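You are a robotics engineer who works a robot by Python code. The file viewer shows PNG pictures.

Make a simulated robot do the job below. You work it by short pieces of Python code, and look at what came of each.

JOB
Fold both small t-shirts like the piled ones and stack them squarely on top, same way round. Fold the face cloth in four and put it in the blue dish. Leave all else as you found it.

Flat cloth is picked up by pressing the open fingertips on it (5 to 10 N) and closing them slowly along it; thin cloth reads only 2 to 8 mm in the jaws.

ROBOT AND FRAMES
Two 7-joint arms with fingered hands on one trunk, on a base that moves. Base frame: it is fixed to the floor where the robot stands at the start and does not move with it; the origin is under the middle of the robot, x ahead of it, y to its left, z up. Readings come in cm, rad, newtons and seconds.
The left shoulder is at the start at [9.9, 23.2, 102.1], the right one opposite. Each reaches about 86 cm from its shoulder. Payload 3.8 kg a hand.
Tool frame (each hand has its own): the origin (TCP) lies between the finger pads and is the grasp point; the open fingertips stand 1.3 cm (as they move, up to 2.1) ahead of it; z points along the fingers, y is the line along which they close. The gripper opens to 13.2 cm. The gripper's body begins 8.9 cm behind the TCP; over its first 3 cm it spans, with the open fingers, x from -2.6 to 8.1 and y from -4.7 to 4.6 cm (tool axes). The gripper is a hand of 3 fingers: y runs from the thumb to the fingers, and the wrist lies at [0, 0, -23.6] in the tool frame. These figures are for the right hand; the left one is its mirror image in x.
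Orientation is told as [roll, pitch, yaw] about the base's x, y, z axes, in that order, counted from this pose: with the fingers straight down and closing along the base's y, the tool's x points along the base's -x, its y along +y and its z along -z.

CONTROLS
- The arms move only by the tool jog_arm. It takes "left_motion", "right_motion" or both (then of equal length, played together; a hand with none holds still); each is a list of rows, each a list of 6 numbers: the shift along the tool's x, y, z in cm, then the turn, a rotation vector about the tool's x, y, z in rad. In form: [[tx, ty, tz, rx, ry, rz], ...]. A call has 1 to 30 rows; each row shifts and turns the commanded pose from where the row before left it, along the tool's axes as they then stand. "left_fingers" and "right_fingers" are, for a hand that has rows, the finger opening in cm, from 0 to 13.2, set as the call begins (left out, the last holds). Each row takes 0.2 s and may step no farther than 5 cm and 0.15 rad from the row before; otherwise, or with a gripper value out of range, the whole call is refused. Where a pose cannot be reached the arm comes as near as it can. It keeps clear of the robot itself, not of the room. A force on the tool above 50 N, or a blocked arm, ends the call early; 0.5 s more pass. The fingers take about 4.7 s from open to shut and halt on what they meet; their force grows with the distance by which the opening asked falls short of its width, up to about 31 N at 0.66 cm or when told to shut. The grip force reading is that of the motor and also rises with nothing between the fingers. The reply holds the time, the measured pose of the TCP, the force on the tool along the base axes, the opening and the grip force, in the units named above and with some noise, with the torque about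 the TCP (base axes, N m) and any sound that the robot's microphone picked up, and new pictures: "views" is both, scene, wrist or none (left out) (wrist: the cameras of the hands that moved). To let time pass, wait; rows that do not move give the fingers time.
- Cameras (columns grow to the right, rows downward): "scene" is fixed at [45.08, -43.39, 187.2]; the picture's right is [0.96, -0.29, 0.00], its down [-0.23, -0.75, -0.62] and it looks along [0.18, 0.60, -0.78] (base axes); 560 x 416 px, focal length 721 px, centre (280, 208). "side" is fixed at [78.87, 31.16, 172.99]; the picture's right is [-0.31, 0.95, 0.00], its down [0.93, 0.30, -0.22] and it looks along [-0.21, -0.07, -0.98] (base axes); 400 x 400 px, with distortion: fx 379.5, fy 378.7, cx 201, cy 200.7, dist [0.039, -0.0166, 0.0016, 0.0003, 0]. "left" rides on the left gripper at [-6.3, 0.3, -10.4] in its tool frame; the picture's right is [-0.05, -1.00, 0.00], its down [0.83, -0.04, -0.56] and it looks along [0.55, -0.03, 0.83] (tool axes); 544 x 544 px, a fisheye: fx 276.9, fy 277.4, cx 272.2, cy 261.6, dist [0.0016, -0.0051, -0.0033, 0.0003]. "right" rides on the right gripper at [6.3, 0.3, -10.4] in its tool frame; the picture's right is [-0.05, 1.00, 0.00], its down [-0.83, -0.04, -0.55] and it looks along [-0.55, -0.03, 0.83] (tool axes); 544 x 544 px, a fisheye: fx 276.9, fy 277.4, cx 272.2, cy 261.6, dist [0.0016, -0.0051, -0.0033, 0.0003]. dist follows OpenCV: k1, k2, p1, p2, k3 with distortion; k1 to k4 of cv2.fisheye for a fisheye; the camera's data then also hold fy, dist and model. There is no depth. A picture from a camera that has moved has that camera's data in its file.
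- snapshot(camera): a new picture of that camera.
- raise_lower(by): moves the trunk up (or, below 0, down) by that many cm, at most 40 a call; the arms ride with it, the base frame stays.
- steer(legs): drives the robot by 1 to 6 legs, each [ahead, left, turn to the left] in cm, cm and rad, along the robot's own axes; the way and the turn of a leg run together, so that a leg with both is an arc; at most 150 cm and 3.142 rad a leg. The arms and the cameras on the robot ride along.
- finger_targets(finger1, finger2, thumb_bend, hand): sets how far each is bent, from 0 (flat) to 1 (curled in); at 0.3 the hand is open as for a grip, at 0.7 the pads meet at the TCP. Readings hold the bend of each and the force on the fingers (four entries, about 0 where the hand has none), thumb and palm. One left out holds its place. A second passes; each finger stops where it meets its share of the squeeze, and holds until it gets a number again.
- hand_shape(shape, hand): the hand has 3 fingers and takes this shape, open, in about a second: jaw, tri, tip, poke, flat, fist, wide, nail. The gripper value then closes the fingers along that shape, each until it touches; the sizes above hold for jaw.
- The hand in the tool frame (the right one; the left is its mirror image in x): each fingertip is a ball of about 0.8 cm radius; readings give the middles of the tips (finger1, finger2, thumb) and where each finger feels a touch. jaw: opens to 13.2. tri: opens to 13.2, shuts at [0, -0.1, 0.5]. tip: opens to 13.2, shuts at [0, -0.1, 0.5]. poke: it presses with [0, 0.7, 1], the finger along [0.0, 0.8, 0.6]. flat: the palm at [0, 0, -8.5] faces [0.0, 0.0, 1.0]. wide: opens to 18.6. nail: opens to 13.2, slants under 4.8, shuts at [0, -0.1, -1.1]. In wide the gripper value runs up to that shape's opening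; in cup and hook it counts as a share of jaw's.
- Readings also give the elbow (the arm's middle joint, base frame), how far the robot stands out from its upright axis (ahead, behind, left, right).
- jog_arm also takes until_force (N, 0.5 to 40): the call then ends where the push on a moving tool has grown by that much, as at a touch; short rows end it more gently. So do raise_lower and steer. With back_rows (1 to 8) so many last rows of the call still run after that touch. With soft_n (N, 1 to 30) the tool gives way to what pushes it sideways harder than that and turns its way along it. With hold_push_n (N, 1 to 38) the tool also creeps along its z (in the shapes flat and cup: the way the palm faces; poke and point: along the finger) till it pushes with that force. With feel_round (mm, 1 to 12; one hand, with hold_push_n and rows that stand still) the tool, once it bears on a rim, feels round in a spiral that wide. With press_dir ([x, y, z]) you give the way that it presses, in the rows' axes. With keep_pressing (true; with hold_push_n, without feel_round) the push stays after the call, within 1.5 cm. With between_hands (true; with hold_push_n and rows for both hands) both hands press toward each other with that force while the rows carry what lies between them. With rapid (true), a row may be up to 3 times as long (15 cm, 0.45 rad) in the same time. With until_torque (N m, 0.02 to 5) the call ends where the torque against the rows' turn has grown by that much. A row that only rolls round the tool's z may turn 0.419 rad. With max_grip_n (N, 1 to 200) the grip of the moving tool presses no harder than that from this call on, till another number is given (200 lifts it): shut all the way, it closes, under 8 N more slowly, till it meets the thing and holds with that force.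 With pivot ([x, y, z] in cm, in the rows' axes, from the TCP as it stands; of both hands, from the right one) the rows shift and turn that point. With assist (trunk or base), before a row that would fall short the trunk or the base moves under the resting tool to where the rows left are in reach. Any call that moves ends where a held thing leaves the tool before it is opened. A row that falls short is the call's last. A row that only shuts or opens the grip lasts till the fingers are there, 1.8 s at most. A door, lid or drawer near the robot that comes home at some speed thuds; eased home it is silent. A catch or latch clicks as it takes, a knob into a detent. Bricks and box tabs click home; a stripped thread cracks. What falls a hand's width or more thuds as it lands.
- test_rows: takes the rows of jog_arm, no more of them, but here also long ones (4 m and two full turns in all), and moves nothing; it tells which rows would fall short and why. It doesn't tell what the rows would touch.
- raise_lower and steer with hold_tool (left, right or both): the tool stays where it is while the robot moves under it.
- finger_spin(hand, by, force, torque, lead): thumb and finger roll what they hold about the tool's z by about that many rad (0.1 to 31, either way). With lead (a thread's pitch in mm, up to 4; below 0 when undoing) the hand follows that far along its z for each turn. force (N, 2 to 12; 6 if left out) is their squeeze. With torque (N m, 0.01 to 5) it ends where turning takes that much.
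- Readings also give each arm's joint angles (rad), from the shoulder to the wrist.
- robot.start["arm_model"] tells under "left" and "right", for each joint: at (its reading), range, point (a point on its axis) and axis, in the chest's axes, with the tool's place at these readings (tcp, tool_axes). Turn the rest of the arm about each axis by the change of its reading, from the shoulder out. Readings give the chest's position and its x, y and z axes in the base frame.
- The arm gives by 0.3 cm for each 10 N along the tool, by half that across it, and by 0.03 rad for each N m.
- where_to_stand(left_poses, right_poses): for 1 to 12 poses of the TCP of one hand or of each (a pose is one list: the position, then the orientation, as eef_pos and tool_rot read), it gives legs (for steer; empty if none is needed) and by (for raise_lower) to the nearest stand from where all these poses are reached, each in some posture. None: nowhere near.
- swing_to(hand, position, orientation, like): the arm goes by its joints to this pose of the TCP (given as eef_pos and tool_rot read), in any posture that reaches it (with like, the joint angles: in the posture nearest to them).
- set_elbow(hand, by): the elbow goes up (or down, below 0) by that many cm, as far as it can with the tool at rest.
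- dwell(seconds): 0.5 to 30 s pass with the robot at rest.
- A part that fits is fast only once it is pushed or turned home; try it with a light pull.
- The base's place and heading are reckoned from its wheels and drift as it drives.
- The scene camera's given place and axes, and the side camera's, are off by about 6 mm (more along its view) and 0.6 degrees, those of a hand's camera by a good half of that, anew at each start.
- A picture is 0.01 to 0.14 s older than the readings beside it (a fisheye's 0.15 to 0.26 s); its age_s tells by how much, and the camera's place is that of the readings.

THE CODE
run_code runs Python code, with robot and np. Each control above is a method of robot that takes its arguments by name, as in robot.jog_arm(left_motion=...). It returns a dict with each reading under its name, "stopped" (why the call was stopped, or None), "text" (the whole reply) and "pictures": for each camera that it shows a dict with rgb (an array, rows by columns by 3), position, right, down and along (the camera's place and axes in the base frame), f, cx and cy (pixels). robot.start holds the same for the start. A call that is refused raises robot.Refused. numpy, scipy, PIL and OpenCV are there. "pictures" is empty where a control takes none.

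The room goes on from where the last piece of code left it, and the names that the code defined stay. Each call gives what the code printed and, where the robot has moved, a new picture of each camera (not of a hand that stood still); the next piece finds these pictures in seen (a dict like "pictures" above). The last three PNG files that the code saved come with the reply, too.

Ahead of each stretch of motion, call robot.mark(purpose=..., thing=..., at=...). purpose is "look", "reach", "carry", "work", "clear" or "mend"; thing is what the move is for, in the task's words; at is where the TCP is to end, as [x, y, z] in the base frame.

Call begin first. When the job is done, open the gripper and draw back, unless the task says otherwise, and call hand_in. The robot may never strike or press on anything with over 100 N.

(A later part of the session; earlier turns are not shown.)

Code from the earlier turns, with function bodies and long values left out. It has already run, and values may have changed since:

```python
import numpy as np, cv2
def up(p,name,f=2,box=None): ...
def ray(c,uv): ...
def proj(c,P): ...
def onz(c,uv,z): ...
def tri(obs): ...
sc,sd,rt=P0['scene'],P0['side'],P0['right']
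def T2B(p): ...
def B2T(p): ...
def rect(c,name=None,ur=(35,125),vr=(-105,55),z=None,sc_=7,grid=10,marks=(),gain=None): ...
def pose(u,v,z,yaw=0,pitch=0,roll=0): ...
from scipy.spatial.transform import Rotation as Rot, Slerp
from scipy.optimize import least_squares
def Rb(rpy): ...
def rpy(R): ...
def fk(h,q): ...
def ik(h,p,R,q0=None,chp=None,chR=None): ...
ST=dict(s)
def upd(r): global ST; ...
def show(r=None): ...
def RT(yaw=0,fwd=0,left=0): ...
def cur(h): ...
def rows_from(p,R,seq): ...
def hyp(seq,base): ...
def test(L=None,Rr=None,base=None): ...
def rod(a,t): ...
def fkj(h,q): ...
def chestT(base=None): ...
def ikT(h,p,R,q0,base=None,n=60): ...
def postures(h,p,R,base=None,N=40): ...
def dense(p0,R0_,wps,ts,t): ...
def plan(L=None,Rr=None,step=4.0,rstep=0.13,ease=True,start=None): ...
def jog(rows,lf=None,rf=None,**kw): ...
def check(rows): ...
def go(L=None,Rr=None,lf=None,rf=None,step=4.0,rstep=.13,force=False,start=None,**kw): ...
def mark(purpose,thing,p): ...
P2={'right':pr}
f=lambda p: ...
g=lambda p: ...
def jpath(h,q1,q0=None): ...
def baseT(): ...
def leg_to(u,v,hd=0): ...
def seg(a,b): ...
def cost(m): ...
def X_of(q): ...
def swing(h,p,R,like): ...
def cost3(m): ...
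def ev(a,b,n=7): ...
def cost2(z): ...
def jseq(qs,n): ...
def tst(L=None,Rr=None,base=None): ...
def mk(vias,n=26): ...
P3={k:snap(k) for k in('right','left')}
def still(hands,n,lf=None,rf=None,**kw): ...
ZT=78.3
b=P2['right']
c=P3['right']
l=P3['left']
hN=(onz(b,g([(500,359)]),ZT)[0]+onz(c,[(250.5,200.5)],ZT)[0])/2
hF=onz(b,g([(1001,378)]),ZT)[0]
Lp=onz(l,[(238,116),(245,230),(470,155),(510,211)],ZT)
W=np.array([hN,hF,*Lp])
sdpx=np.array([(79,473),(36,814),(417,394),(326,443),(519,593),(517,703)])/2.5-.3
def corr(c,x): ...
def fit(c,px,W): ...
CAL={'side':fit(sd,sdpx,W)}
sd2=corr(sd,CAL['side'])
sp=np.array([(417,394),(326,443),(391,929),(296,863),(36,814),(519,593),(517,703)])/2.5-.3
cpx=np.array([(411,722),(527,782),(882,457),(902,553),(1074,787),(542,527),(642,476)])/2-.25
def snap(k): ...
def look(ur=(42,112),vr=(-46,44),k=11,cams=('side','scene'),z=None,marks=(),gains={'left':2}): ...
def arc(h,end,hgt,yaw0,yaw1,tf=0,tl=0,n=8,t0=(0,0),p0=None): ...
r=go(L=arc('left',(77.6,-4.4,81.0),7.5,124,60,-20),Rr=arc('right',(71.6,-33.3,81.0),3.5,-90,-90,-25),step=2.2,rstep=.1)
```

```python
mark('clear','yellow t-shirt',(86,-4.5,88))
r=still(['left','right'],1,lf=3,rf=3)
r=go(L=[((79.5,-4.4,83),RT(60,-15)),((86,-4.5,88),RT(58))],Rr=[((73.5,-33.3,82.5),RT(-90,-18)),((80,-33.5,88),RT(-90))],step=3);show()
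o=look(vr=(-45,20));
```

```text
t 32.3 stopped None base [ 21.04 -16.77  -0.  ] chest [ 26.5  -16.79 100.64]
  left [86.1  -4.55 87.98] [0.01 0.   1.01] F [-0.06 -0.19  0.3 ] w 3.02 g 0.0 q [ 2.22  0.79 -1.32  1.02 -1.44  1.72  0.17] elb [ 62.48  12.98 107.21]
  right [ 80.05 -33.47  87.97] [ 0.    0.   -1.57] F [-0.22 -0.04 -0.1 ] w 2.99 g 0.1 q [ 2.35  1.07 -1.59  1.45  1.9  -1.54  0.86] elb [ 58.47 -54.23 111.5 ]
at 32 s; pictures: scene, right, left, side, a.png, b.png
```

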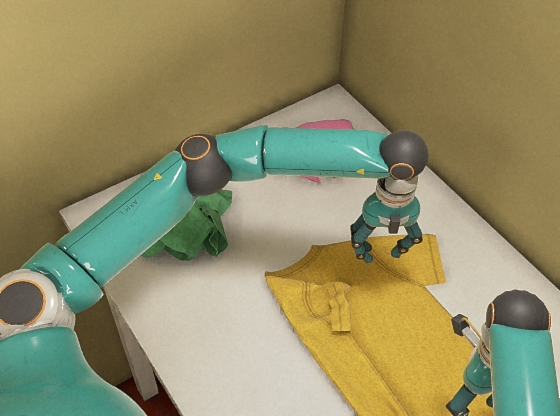

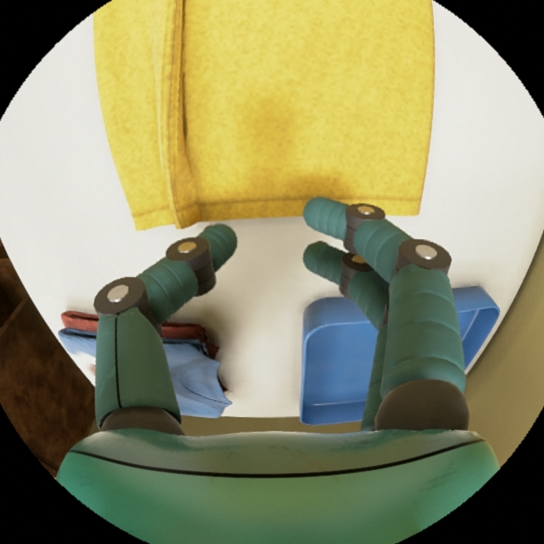

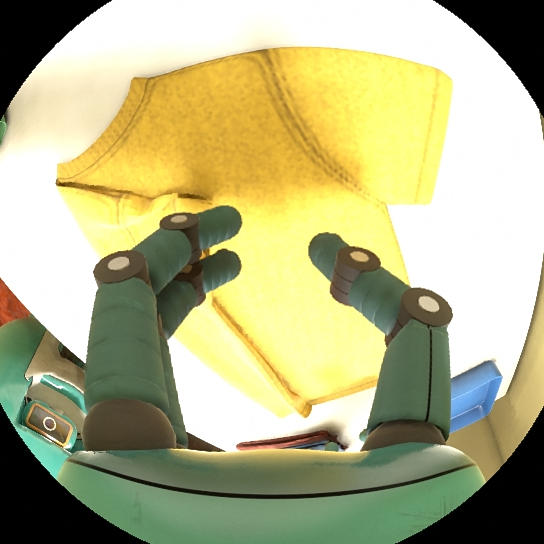

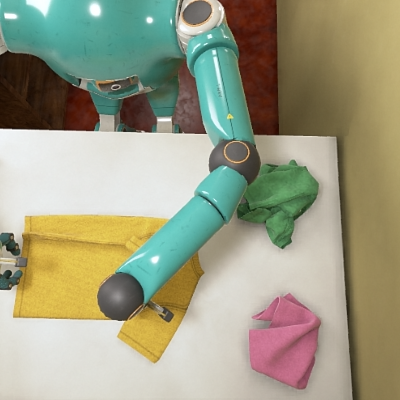

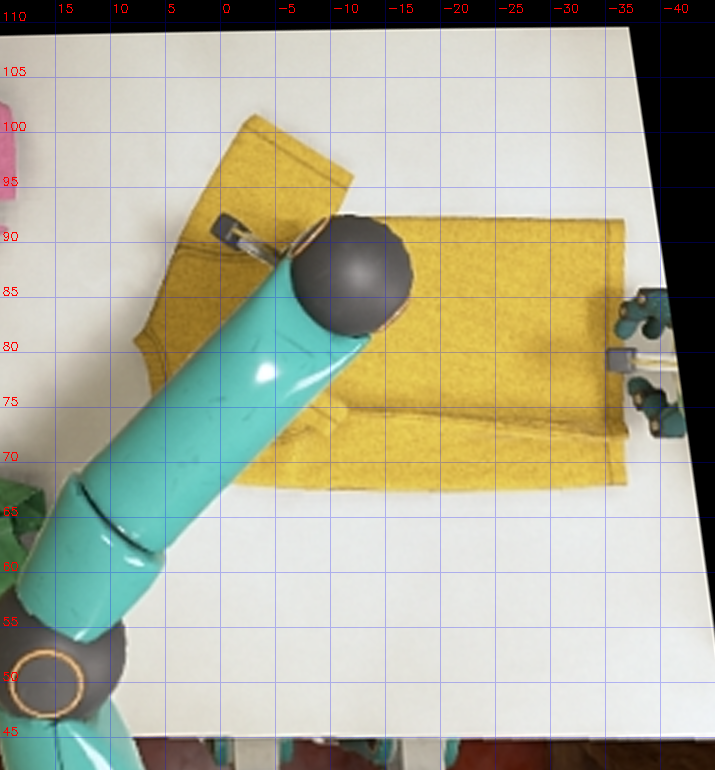

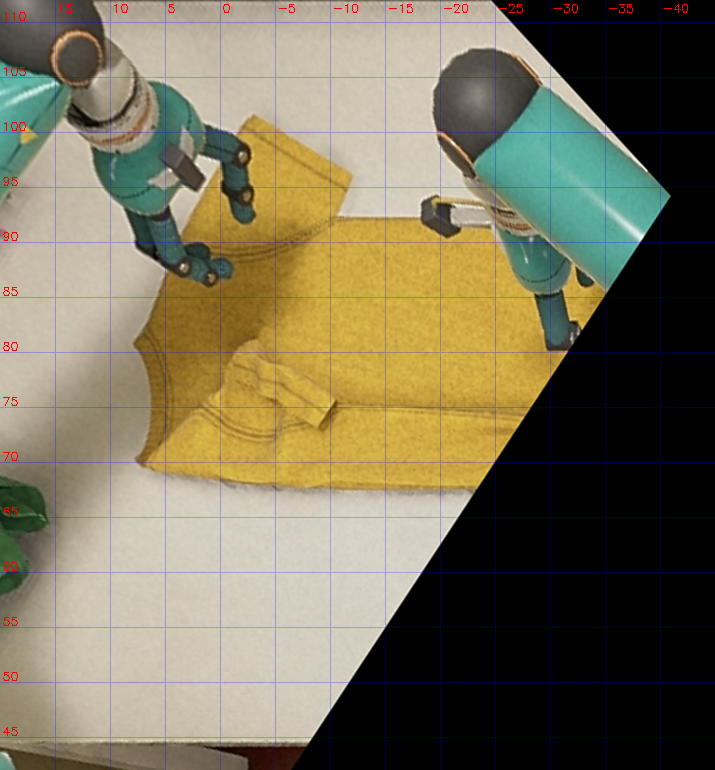

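```python
mark('reach','yellow t-shirt',(98,-5,79.7))
r=upd(robot.steer(legs=[leg_to(30,-16.8,0)]));show()
o=look(vr=(-45,20),cams=('side','left','right'));
print(tst([((98,-5,79.5),RT(58))],[((90,-33.6,79.5),RT(-90))]))
```

```text
t 33.9 stopped None base [ 29.91 -16.82   0.  ] chest [ 35.37 -16.81 100.65]
  left [94.89 -4.26 88.  ] [0.01 0.   1.01] F [-0.39 -0.61  0.3 ] w 3.02 g 0.0 q [ 2.22  0.79 -1.32  1.02 -1.44  1.72  0.17] elb [ 71.3   13.13 107.2 ]
  right [ 89.08 -33.18  88.  ] [-0.    0.   -1.57] F [ 0.07 -0.12  0.  ] w 2.99 g 0.0 q [ 2.35  1.07 -1.59  1.45  1.9  -1.54  0.86] elb [ 67.6  -54.03 111.49]
['every row is in reach']
at 34 s; pictures: scene, right, left, side, a.png, b.png, c.png
```

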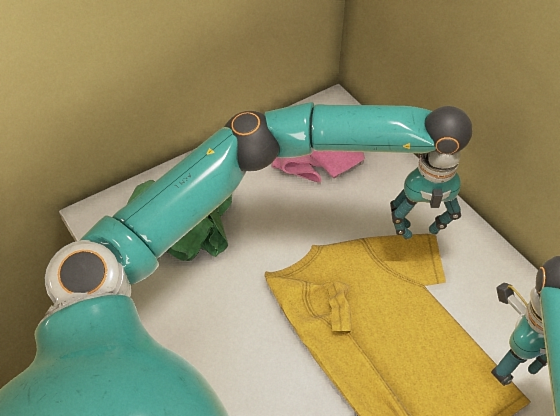

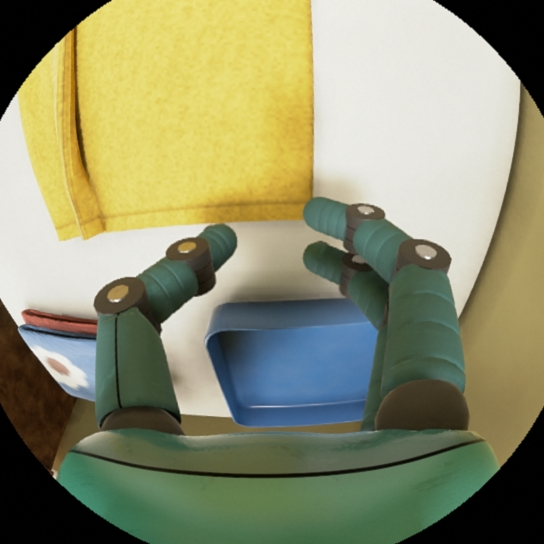

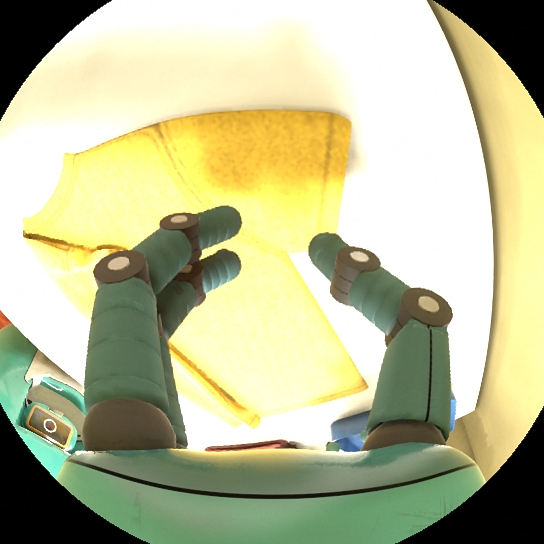

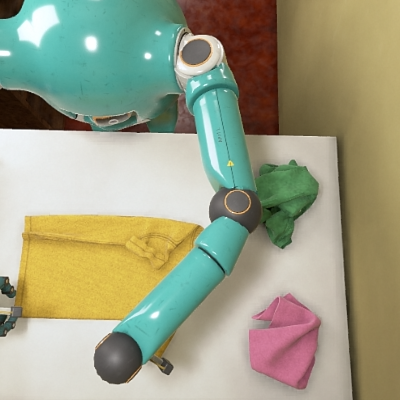

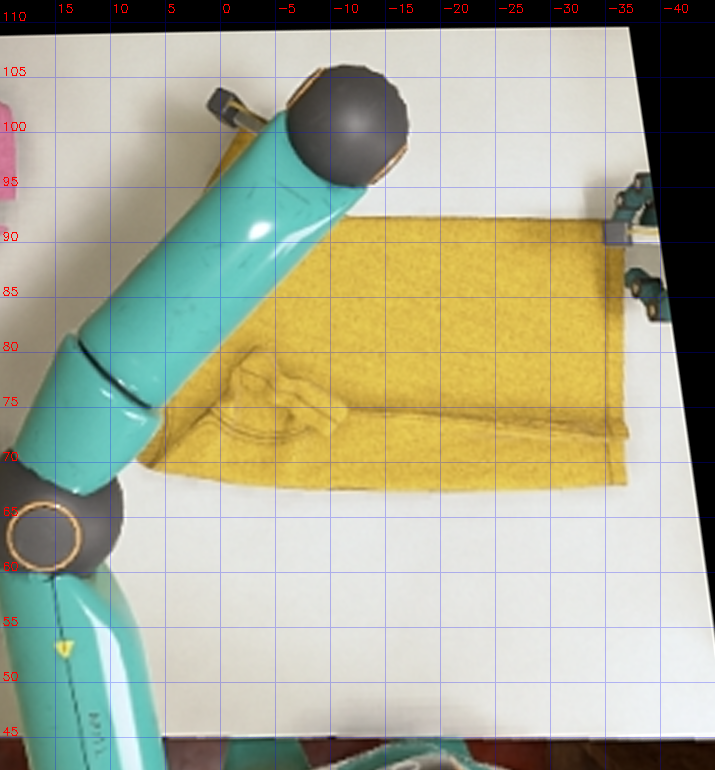

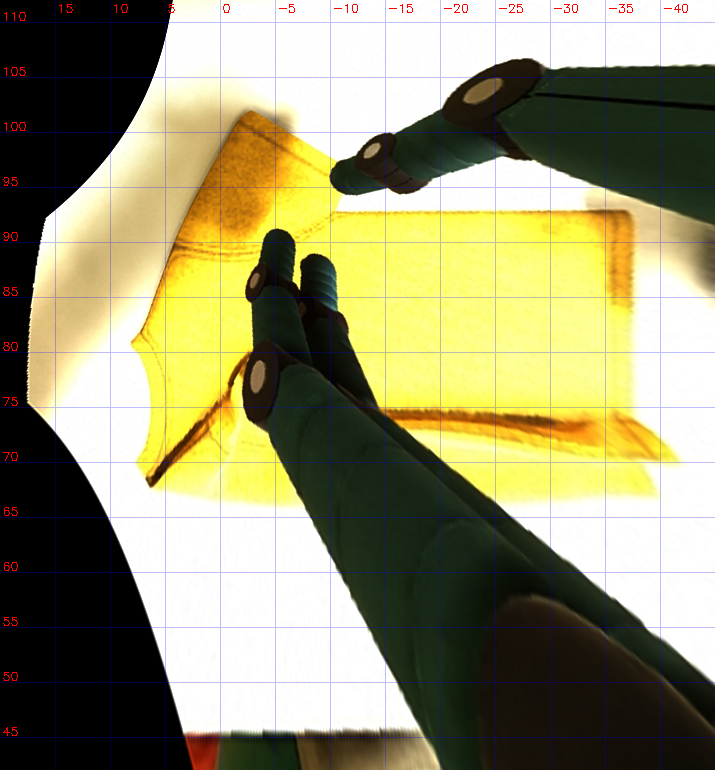

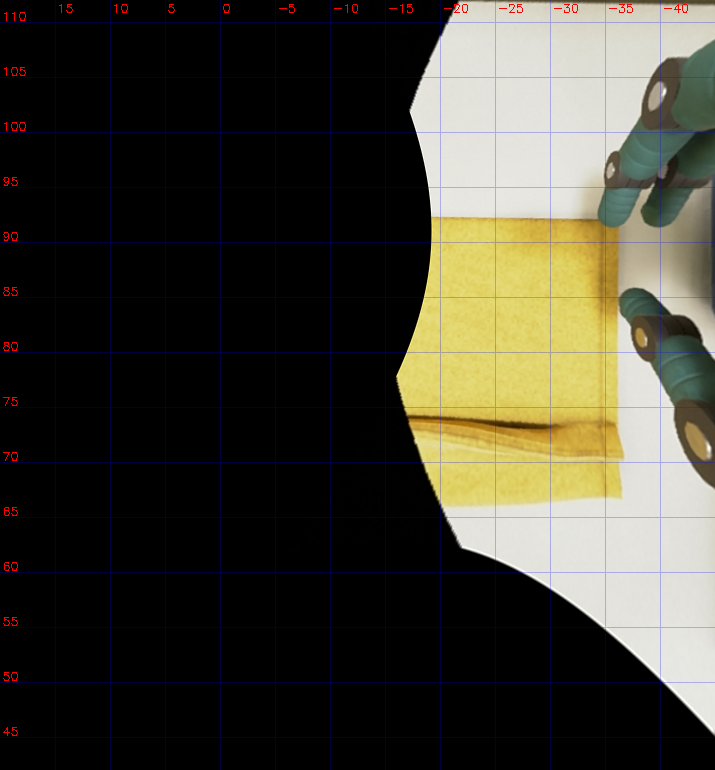

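```python
def press(hands,F=7,n=5):
    for i in range(4):
        r=still(hands,n if i==0 else 3,hold_push_n=F)
        if all(r[h+'_wrist_force'][2]>F*.55 for h in hands):break
    return r
def shut(hands,F=7,**kw):
    r=still(hands,2,lf=0 if 'left' in hands else None,rf=0 if 'right' in hands else None,hold_push_n=F,**kw)
    for i in range(3):
        if all(r[h+'_grasp_force']>20 for h in hands):break
        r=still(hands,3,hold_push_n=F)
    return r
r=go(L=[((98.1,-4.8,80.4),RT(58))],Rr=[((90.1,-33.6,80.4),RT(-90))],step=3)
press(['left','right']);show();shut(['left','right']);show()
o=look(vr=(-45,20));
```

```text
t 36.5 stopped None base [ 29.88 -16.81   0.  ] chest [ 35.34 -16.79 100.62]
  left [98.11 -4.76 79.73] [0.   0.   1.01] F [-0.34 -0.11  7.6 ] w 3.04 g 0.0 q [ 2.12  0.66 -1.36  0.81 -1.5   1.59  0.06] elb [ 72.35  10.02 102.81]
  right [ 90.08 -33.64  79.78] [ 0.    0.   -1.57] F [-0.25 -1.18  6.7 ] w 3.02 g 0.0 q [ 2.23  1.04 -1.64  1.45  1.82 -1.4   0.86] elb [ 68.74 -54.08 107.82]
t 38.9 stopped None base [ 29.88 -16.8    0.  ] chest [ 35.34 -16.79 100.61]
  left [98.1  -4.84 79.73] [-0.    0.    1.01] F [-0.2   0.37  6.3 ] w 0.0 g 30.7 q [ 2.12  0.67 -1.36  0.83 -1.51  1.58  0.07] elb [ 72.28  10.13 102.79]
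  right [ 90.07 -33.53  79.77] [ 0.    0.   -1.57] F [-0.79 -0.18  6.2 ] w 0.0 g 30.6 q [ 2.23  1.04 -1.63  1.45  1.82 -1.4   0.86] elb [ 68.74 -54.08 107.82]
at 40 s; pictures: scene, right, left, side, a.png, b.png
```

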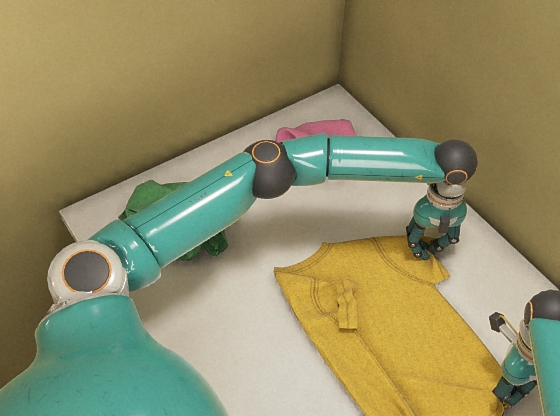

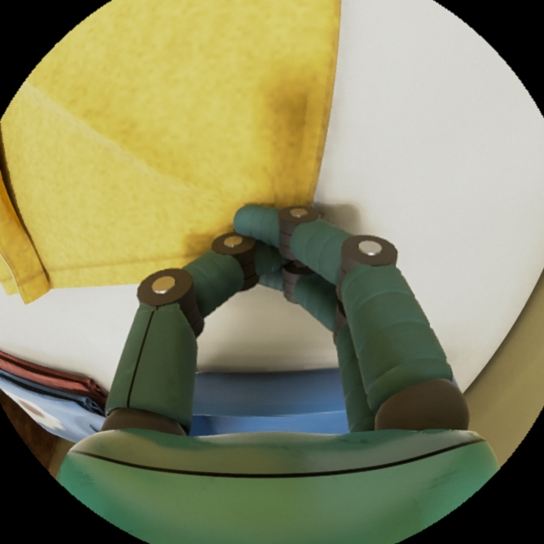

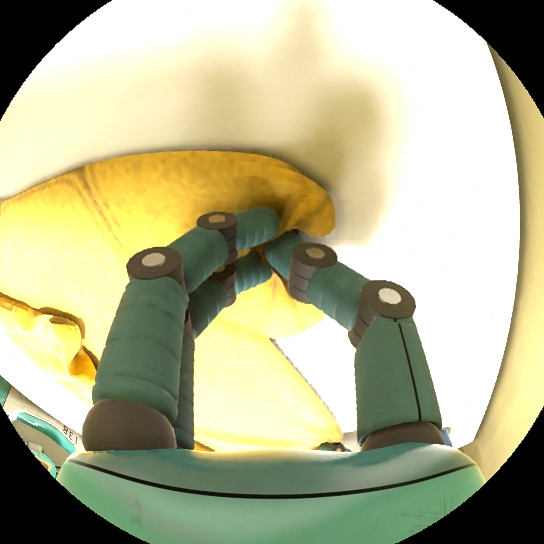

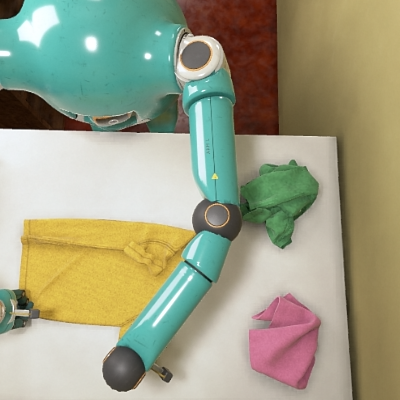

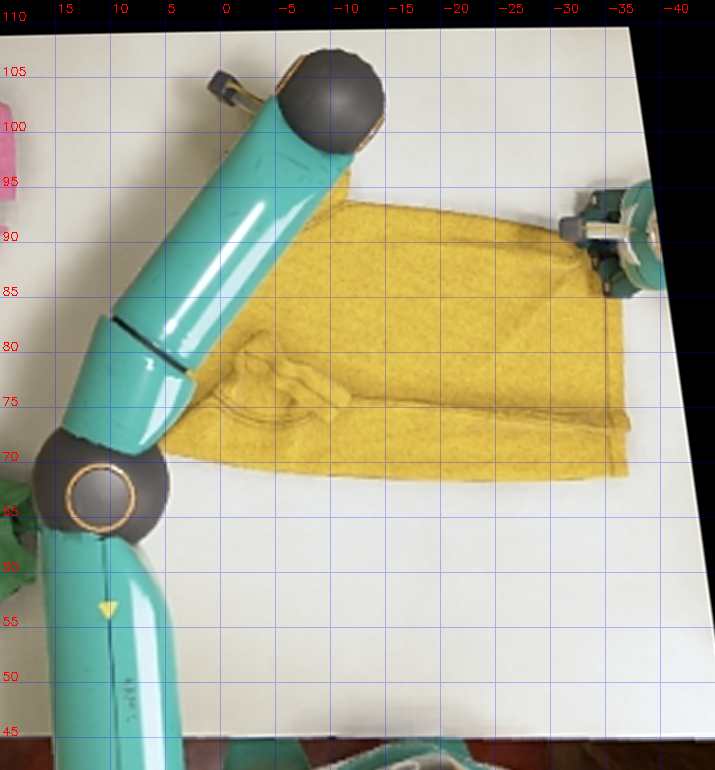

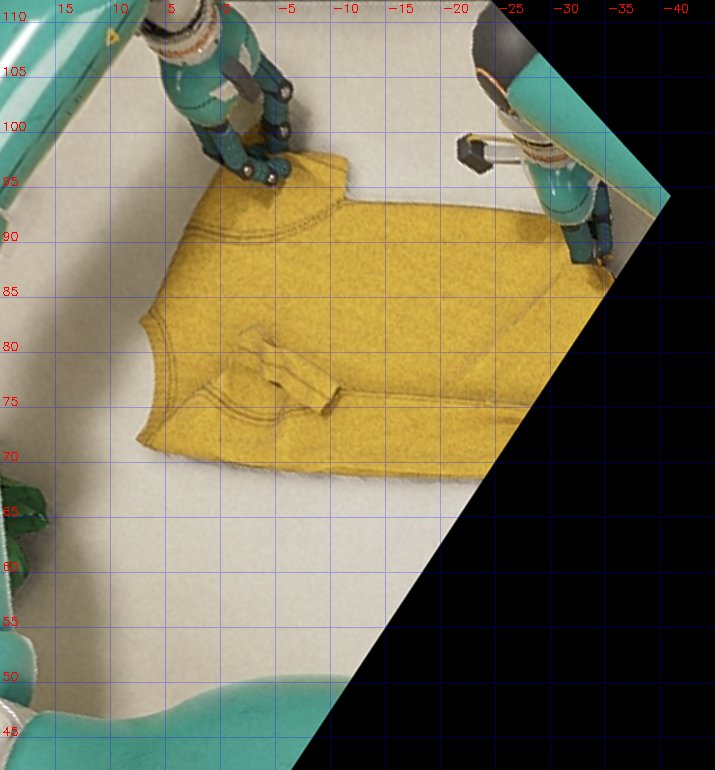

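```python
for h in('left','right'):print(ST[h+'_fingertips'],ST[h+'_bend'],ST[h+'_finger forces'])
up(snap('right'),'a.png',4,(170,150,390,350));up(snap('left'),'b.png',4,(170,150,390,350));up(snap('scene'),'c.png',5,(440,300,560,416))
```

```text
[[-1.17, 0.67, 0.49], [1.29, 0.67, 0.41], [-0.01, -0.45, 0.4]] [0.71, 0.7, 0.7] [0.0, 0.0, 0.0, 0.0, 0.0, 0.0]
[[1.22, 0.29, 0.49], [-1.14, 0.09, 0.39], [-0.09, -0.79, 0.35]] [0.72, 0.73, 0.69] [0.0, 0.0, 0.0, 0.1, 0.1, 0.1]
at 40 s; pictures: a.png, b.png, c.png
```

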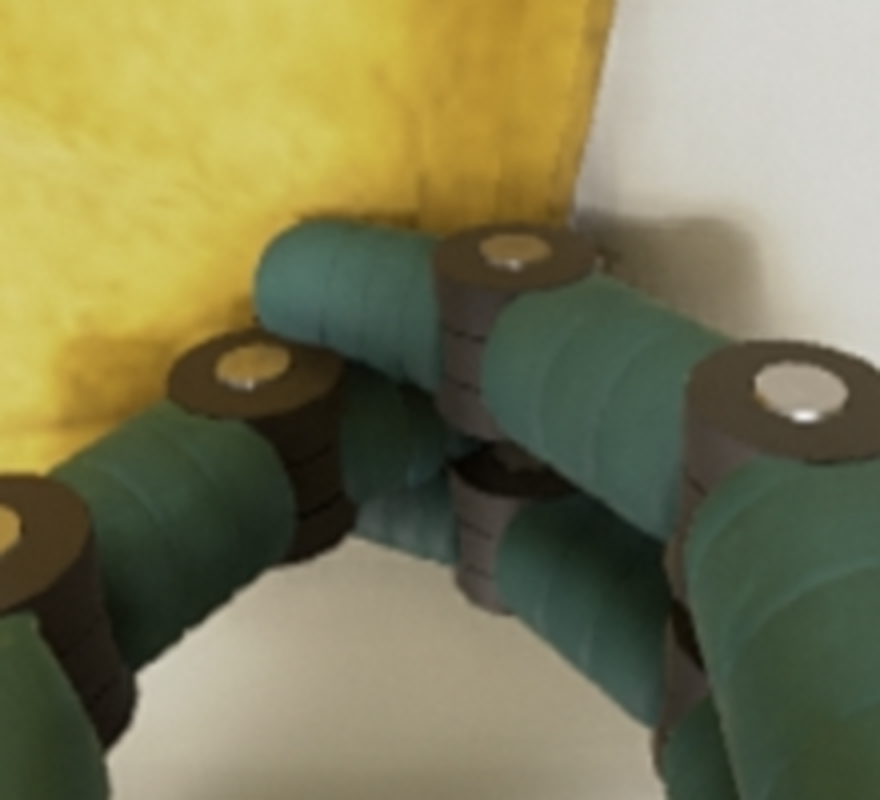

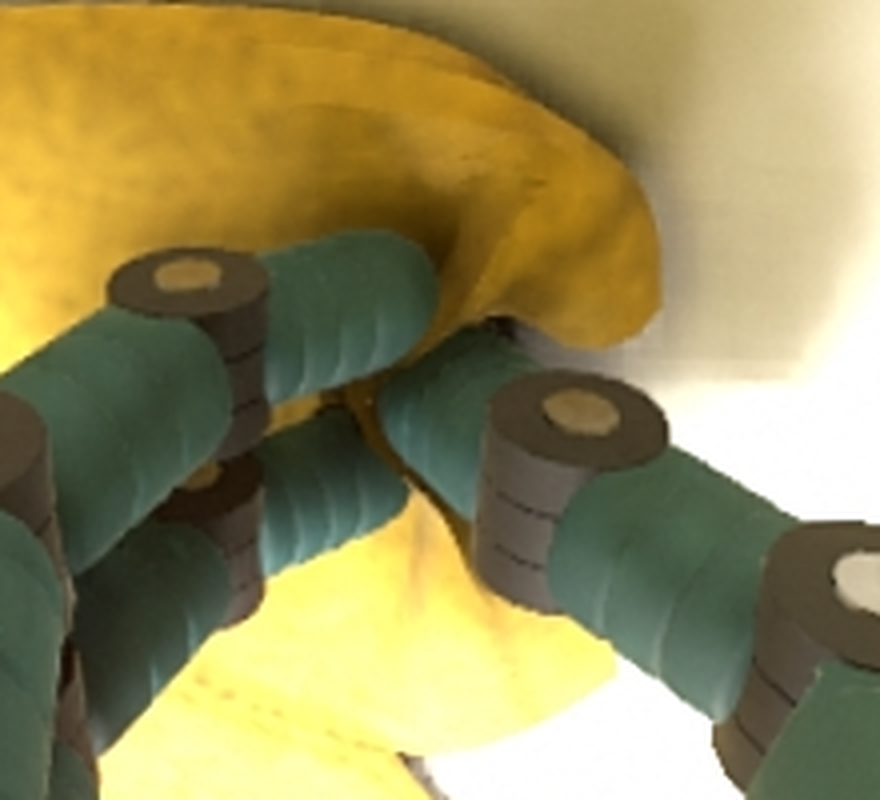

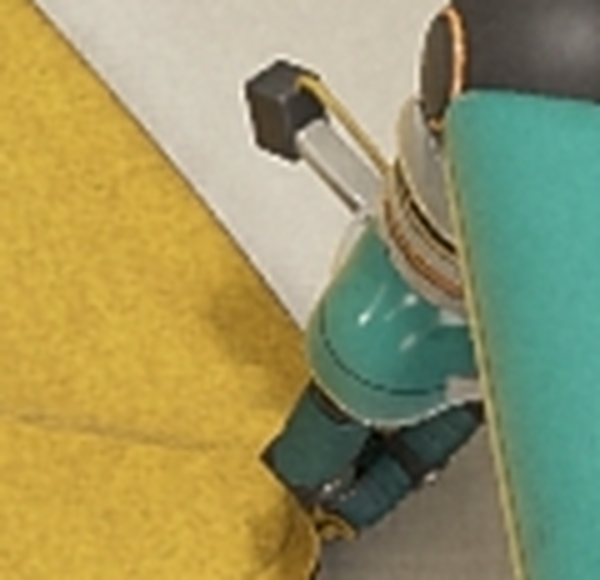

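```python
mark('work','yellow t-shirt',(73.6,-5.2,81.5))
AL=arc('left',(73.6,-5.2,81.6),5.0,58,120,30);AR=arc('right',(80.9,-33.5,81.2),3.2,-90,-90,35)
r=go(L=AL[:2],Rr=AR[:2],step=2,rstep=.1);show()
for h in('left','right'):print(ST[h+'_fingertips'],ST[h+'_bend'])
up(snap('right'),'a.png',3,(130,110,430,370));up(snap('scene'),'c.png',4,(380,200,560,416))
```

```text
t 40.8 stopped None base [ 29.98 -16.79   0.  ] chest [ 35.44 -16.78 100.61]
  left [94.55 -4.81 83.15] [ 0.   -0.01  1.28] F [-0.1   0.03 -0.1 ] w 0.0 g 30.7 q [ 2.15  0.8  -1.34  1.1  -1.48  1.63  0.5 ] elb [ 71.41  13.93 104.81]
  right [ 88.78 -33.62  81.88] [ 0.    0.   -1.57] F [ 0.07 -0.12 -0.1 ] w 0.0 g 31.0 q [ 2.26  1.08 -1.61  1.52  1.83 -1.43  0.9 ] elb [ 67.97 -54.88 108.9 ]
[[-1.17, 0.67, 0.49], [1.29, 0.67, 0.41], [-0.01, -0.45, 0.4]] [0.71, 0.7, 0.7]
[[1.25, -0.73, 0.08], [-1.22, -0.69, 0.17], [0.05, 0.77, -0.12]] [0.77, 0.76, 0.92]
at 41 s; pictures: scene, right, left, side, a.png, c.png
```

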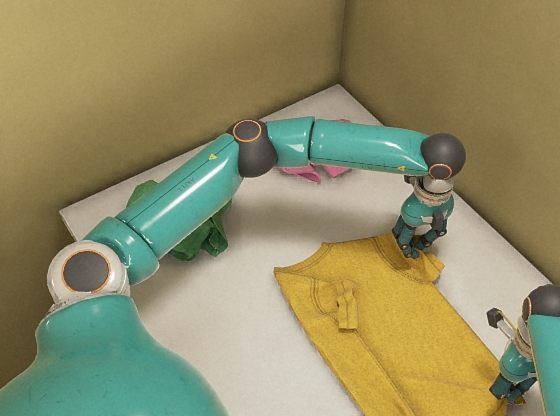

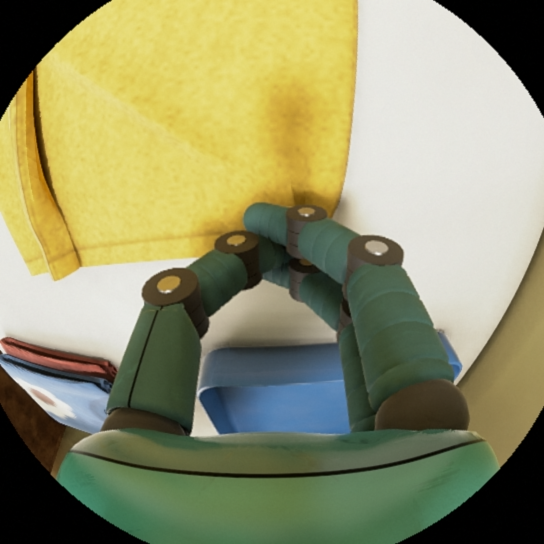

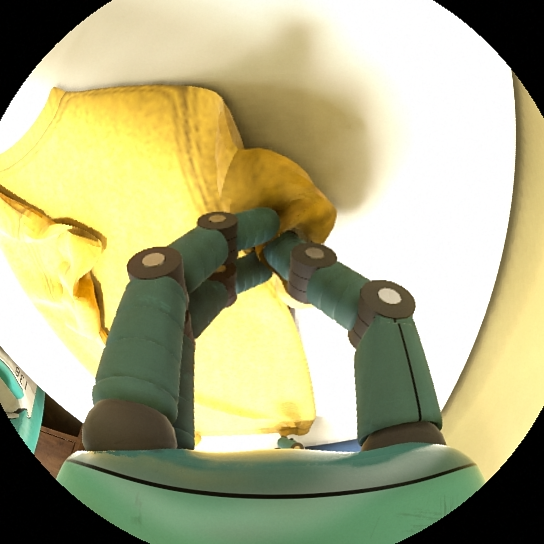

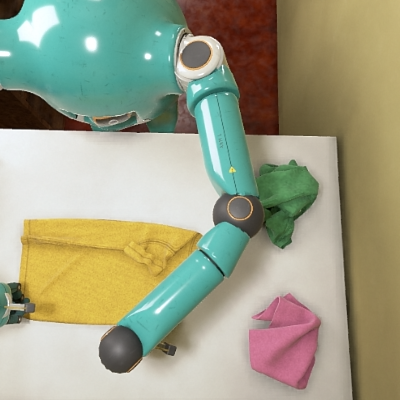

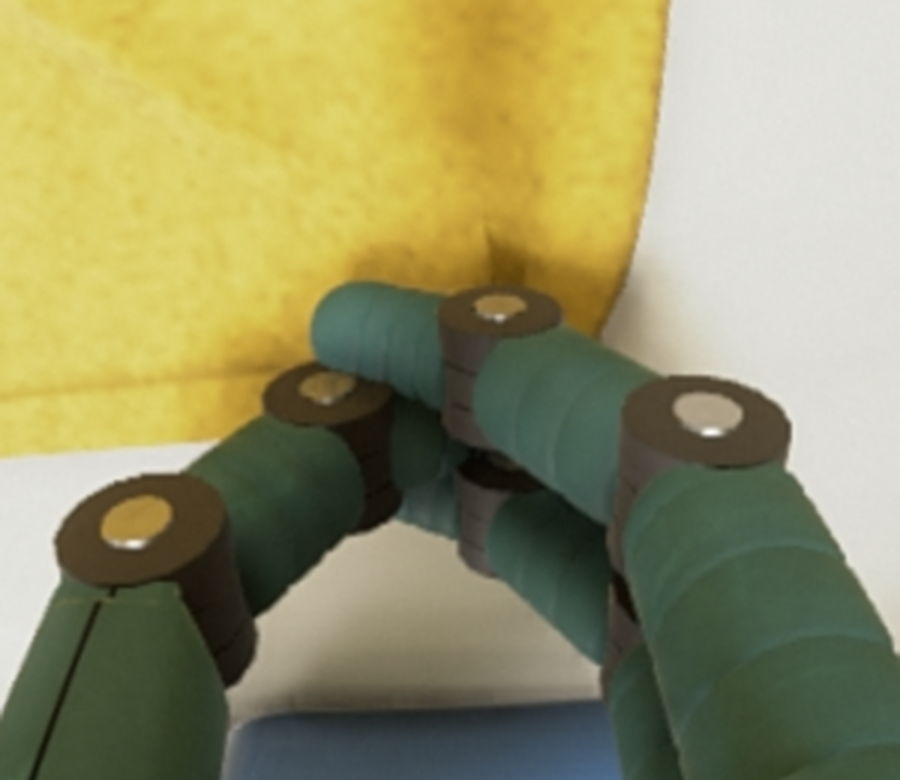

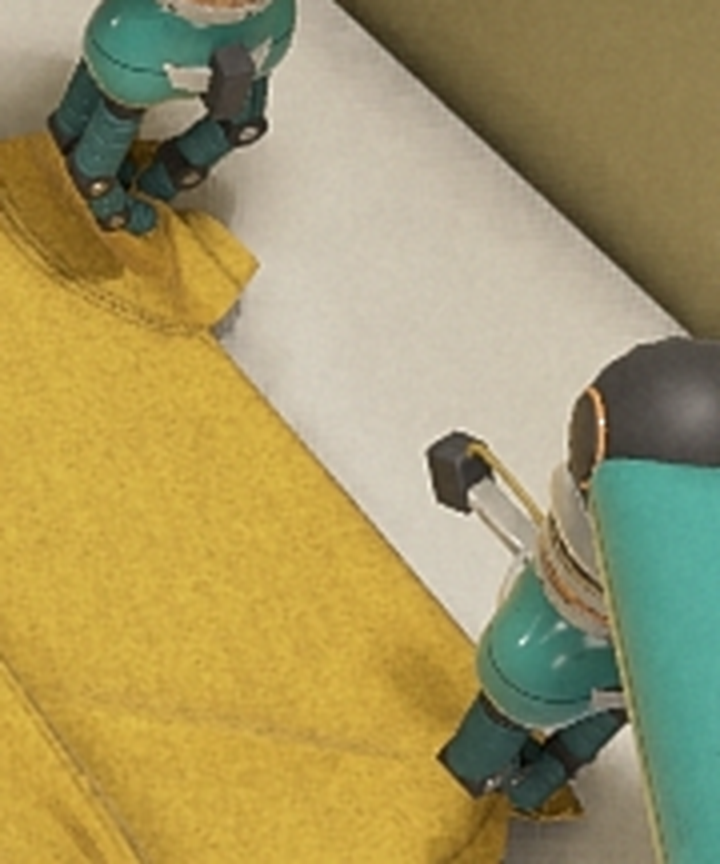

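```python
mark('mend','yellow t-shirt',(89.5,-33.3,79.7))
r=still(['right'],1,rf=3.6);show()
o=look(ur=(62,105),vr=(-45,-5),k=18,cams=('right','side'));print(ST['right_fingertips'])
```

```text
t 42.9 stopped None base [ 29.98 -16.79   0.  ] chest [ 35.44 -16.78 100.61]
  left [94.56 -4.81 83.11] [ 0.   -0.    1.28] F [0.  0.  0.1] w 0.0 g 31.3 q [ 2.15  0.8  -1.34  1.1  -1.48  1.63  0.49] elb [ 71.53  13.9  104.78]
  right [ 88.78 -33.61  81.86] [ 0.   -0.   -1.57] F [ 0.04 -0.22 -0.2 ] w 3.89 g 0.1 q [ 2.26  1.07 -1.61  1.52  1.83 -1.43  0.9 ] elb [ 67.97 -54.88 108.9 ]
[[1.2, 2.74, 0.52], [-1.32, 2.66, 0.6], [-0.01, -2.91, 0.36]]
at 44 s; pictures: scene, right, side, a.png, b.png
```

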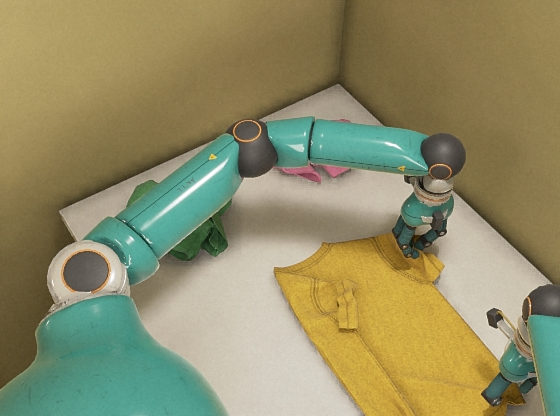

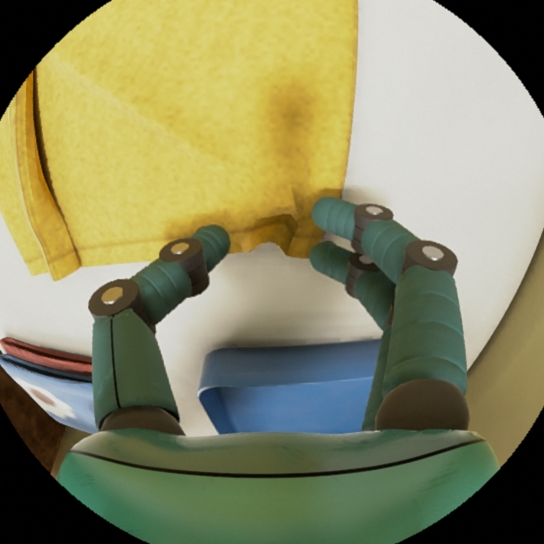

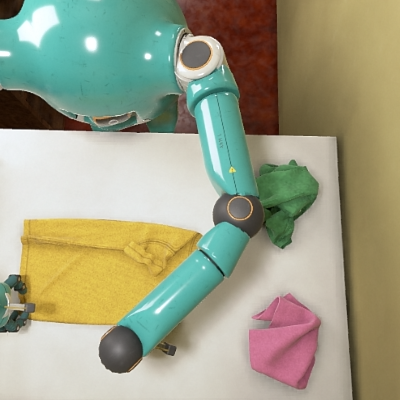

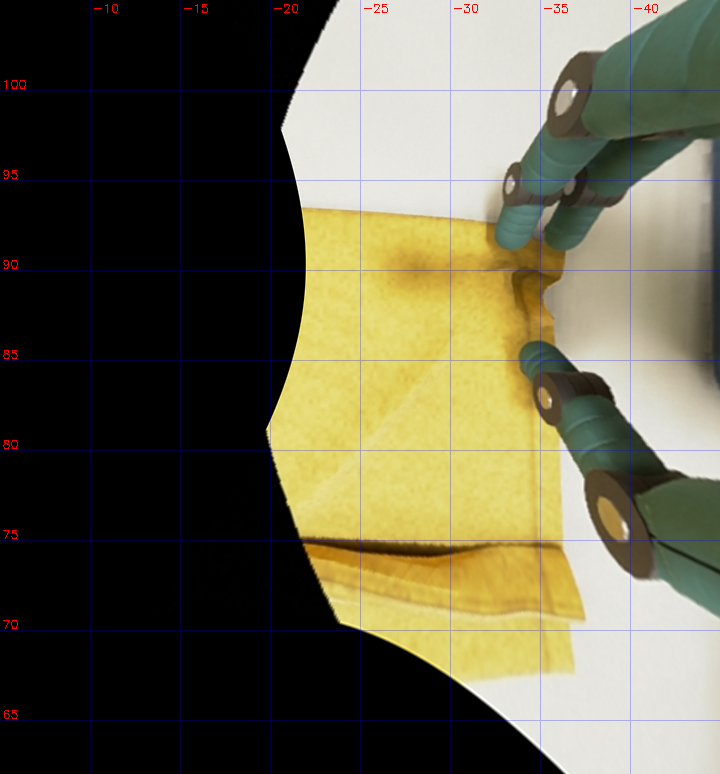

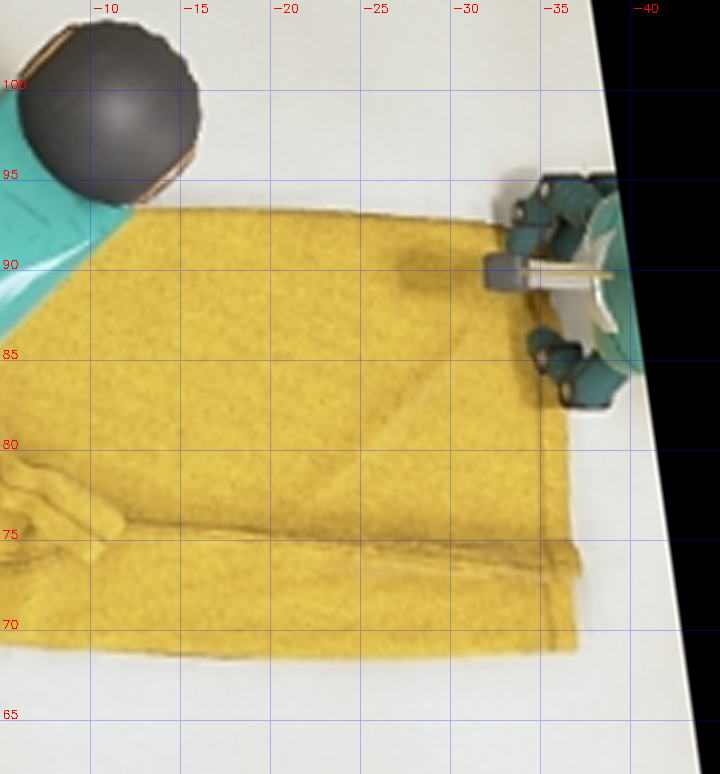

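```python
def shut(hands,F=7,G=15):
    r=still(hands,2,lf=0 if 'left' in hands else None,rf=0 if 'right' in hands else None,hold_push_n=F,max_grip_n=G)
    for i in range(2):
        if all(r[h+'_grasp_force']>G*.7 for h in hands):break
        r=still(hands,3,hold_push_n=F)
    for h in hands:print(h,'tips',r[h+'_fingertips'],r[h+'_gripper_width'],r[h+'_grasp_force'])
    return r
r=go(Rr=[((88.9,-32.8,80.3),RT(-90))],step=2)
press(['right'],8);shut(['right'],8);show()
o=look(ur=(62,105),vr=(-45,-5),k=18,cams=('side',));up(snap('right'),'b.png',3,(130,110,430,370))
```

```text
right tips [[1.19, 0.42, 0.47], [-1.26, 0.53, 0.63], [0.02, -1.08, 0.43]] 0.0 14.8
t 51.9 stopped None base [ 29.96 -16.79   0.  ] chest [ 35.42 -16.78 100.6 ]
  left [94.53 -4.82 83.17] [ 0.   -0.    1.28] F [-0.24 -0.45 -0.1 ] w 0.0 g 30.3 q [ 2.15  0.8  -1.34  1.1  -1.48  1.63  0.49] elb [ 71.43  13.92 104.81]
  right [ 88.99 -32.73  79.87] [ 0.    0.   -1.58] F [0.28 0.23 6.7 ] w 0.0 g 14.8 q [ 2.22  1.04 -1.62  1.51  1.8  -1.4   0.92] elb [ 68.58 -54.25 107.8 ]
at 53 s; pictures: scene, right, side, a.png, b.png
```

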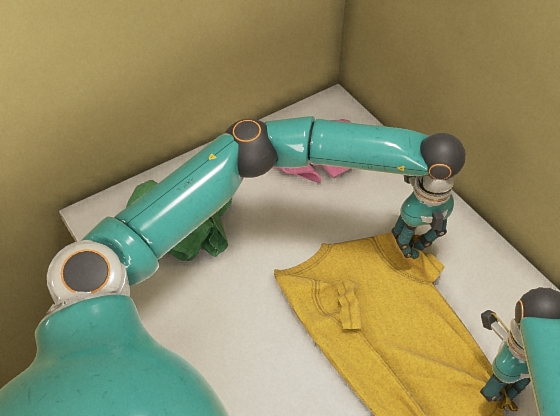

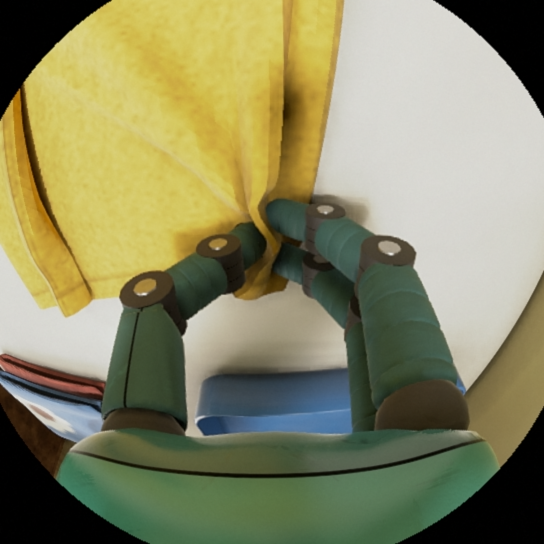

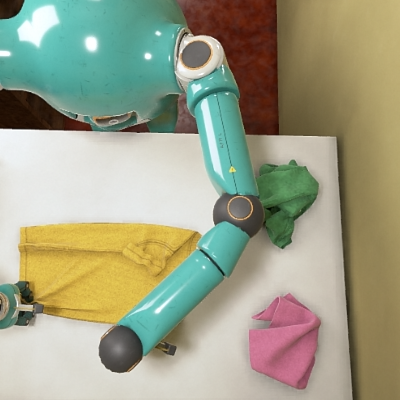

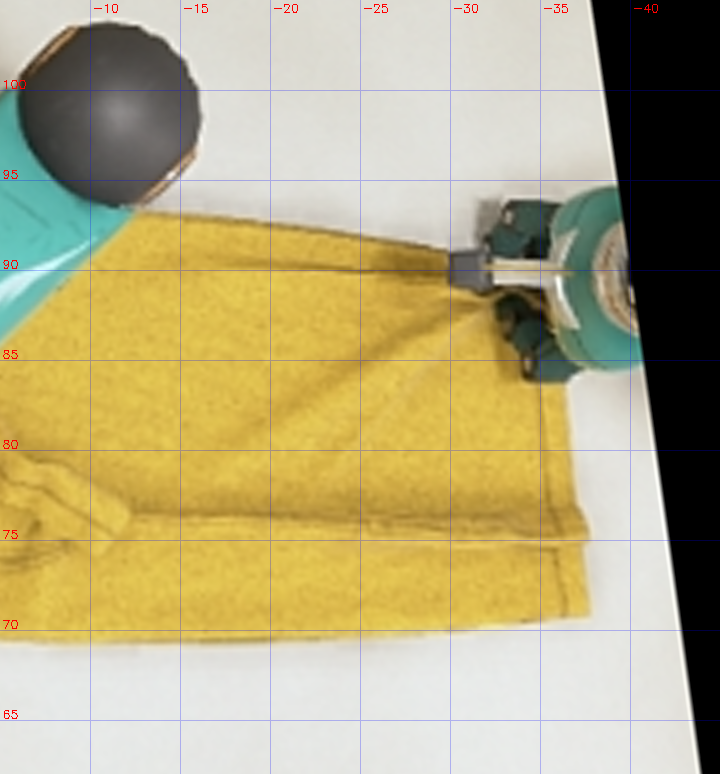

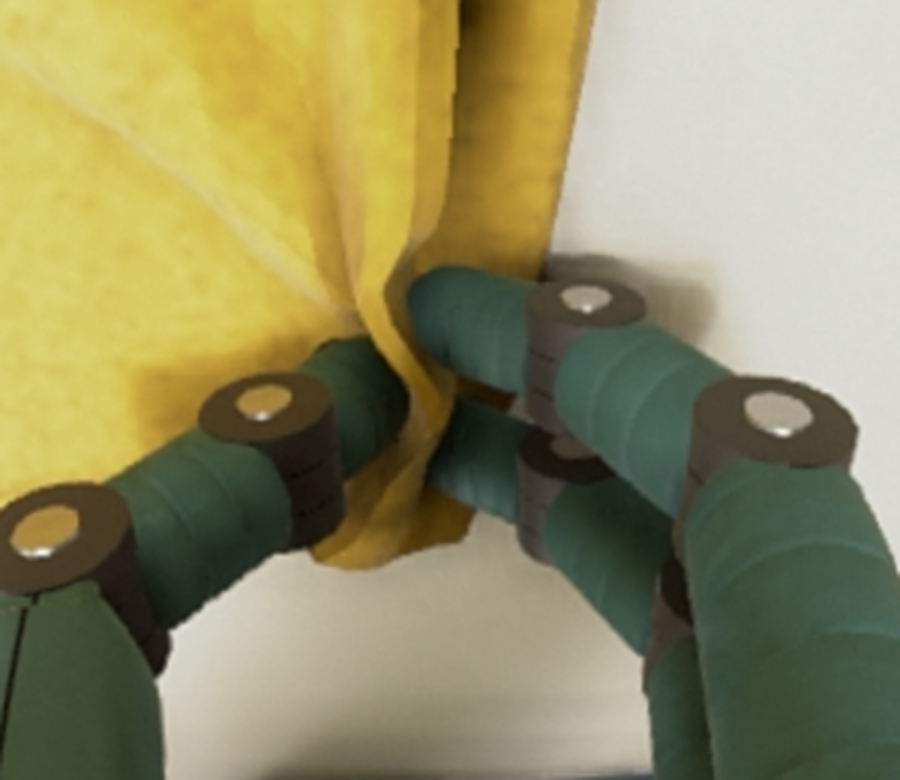

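```python
mark('work','yellow t-shirt',(73.6,-5.2,81.5))
AR=arc('right',(82.7,-33.0,81.0),3.0,-90,-90,40,n=6)
r=go(L=AL[2:],Rr=AR,step=2.2,rstep=.1);show()
o=look(vr=(-45,20));
```

```text
t 56.0 stopped None base [ 29.99 -16.82   0.  ] chest [ 35.45 -16.81 100.66]
  left [73.69 -5.25 81.54] [-0.46  0.26  2.04] F [-0.26 -0.86 -0.5 ] w 0.0 g 31.4 q [ 1.73  1.02 -0.96  2.51 -2.07  1.87  2.25] elb [67.26 23.75 96.39]
  right [ 82.61 -33.05  80.75] [ 0.69  0.   -1.57] F [0.01 0.73 0.5 ] w 0.0 g 14.8 q [ 2.21  1.31 -1.7   2.39  0.86 -1.3   1.76] elb [ 63.74 -61.26 108.39]
at 57 s; pictures: scene, right, left, side, a.png, b.png
```

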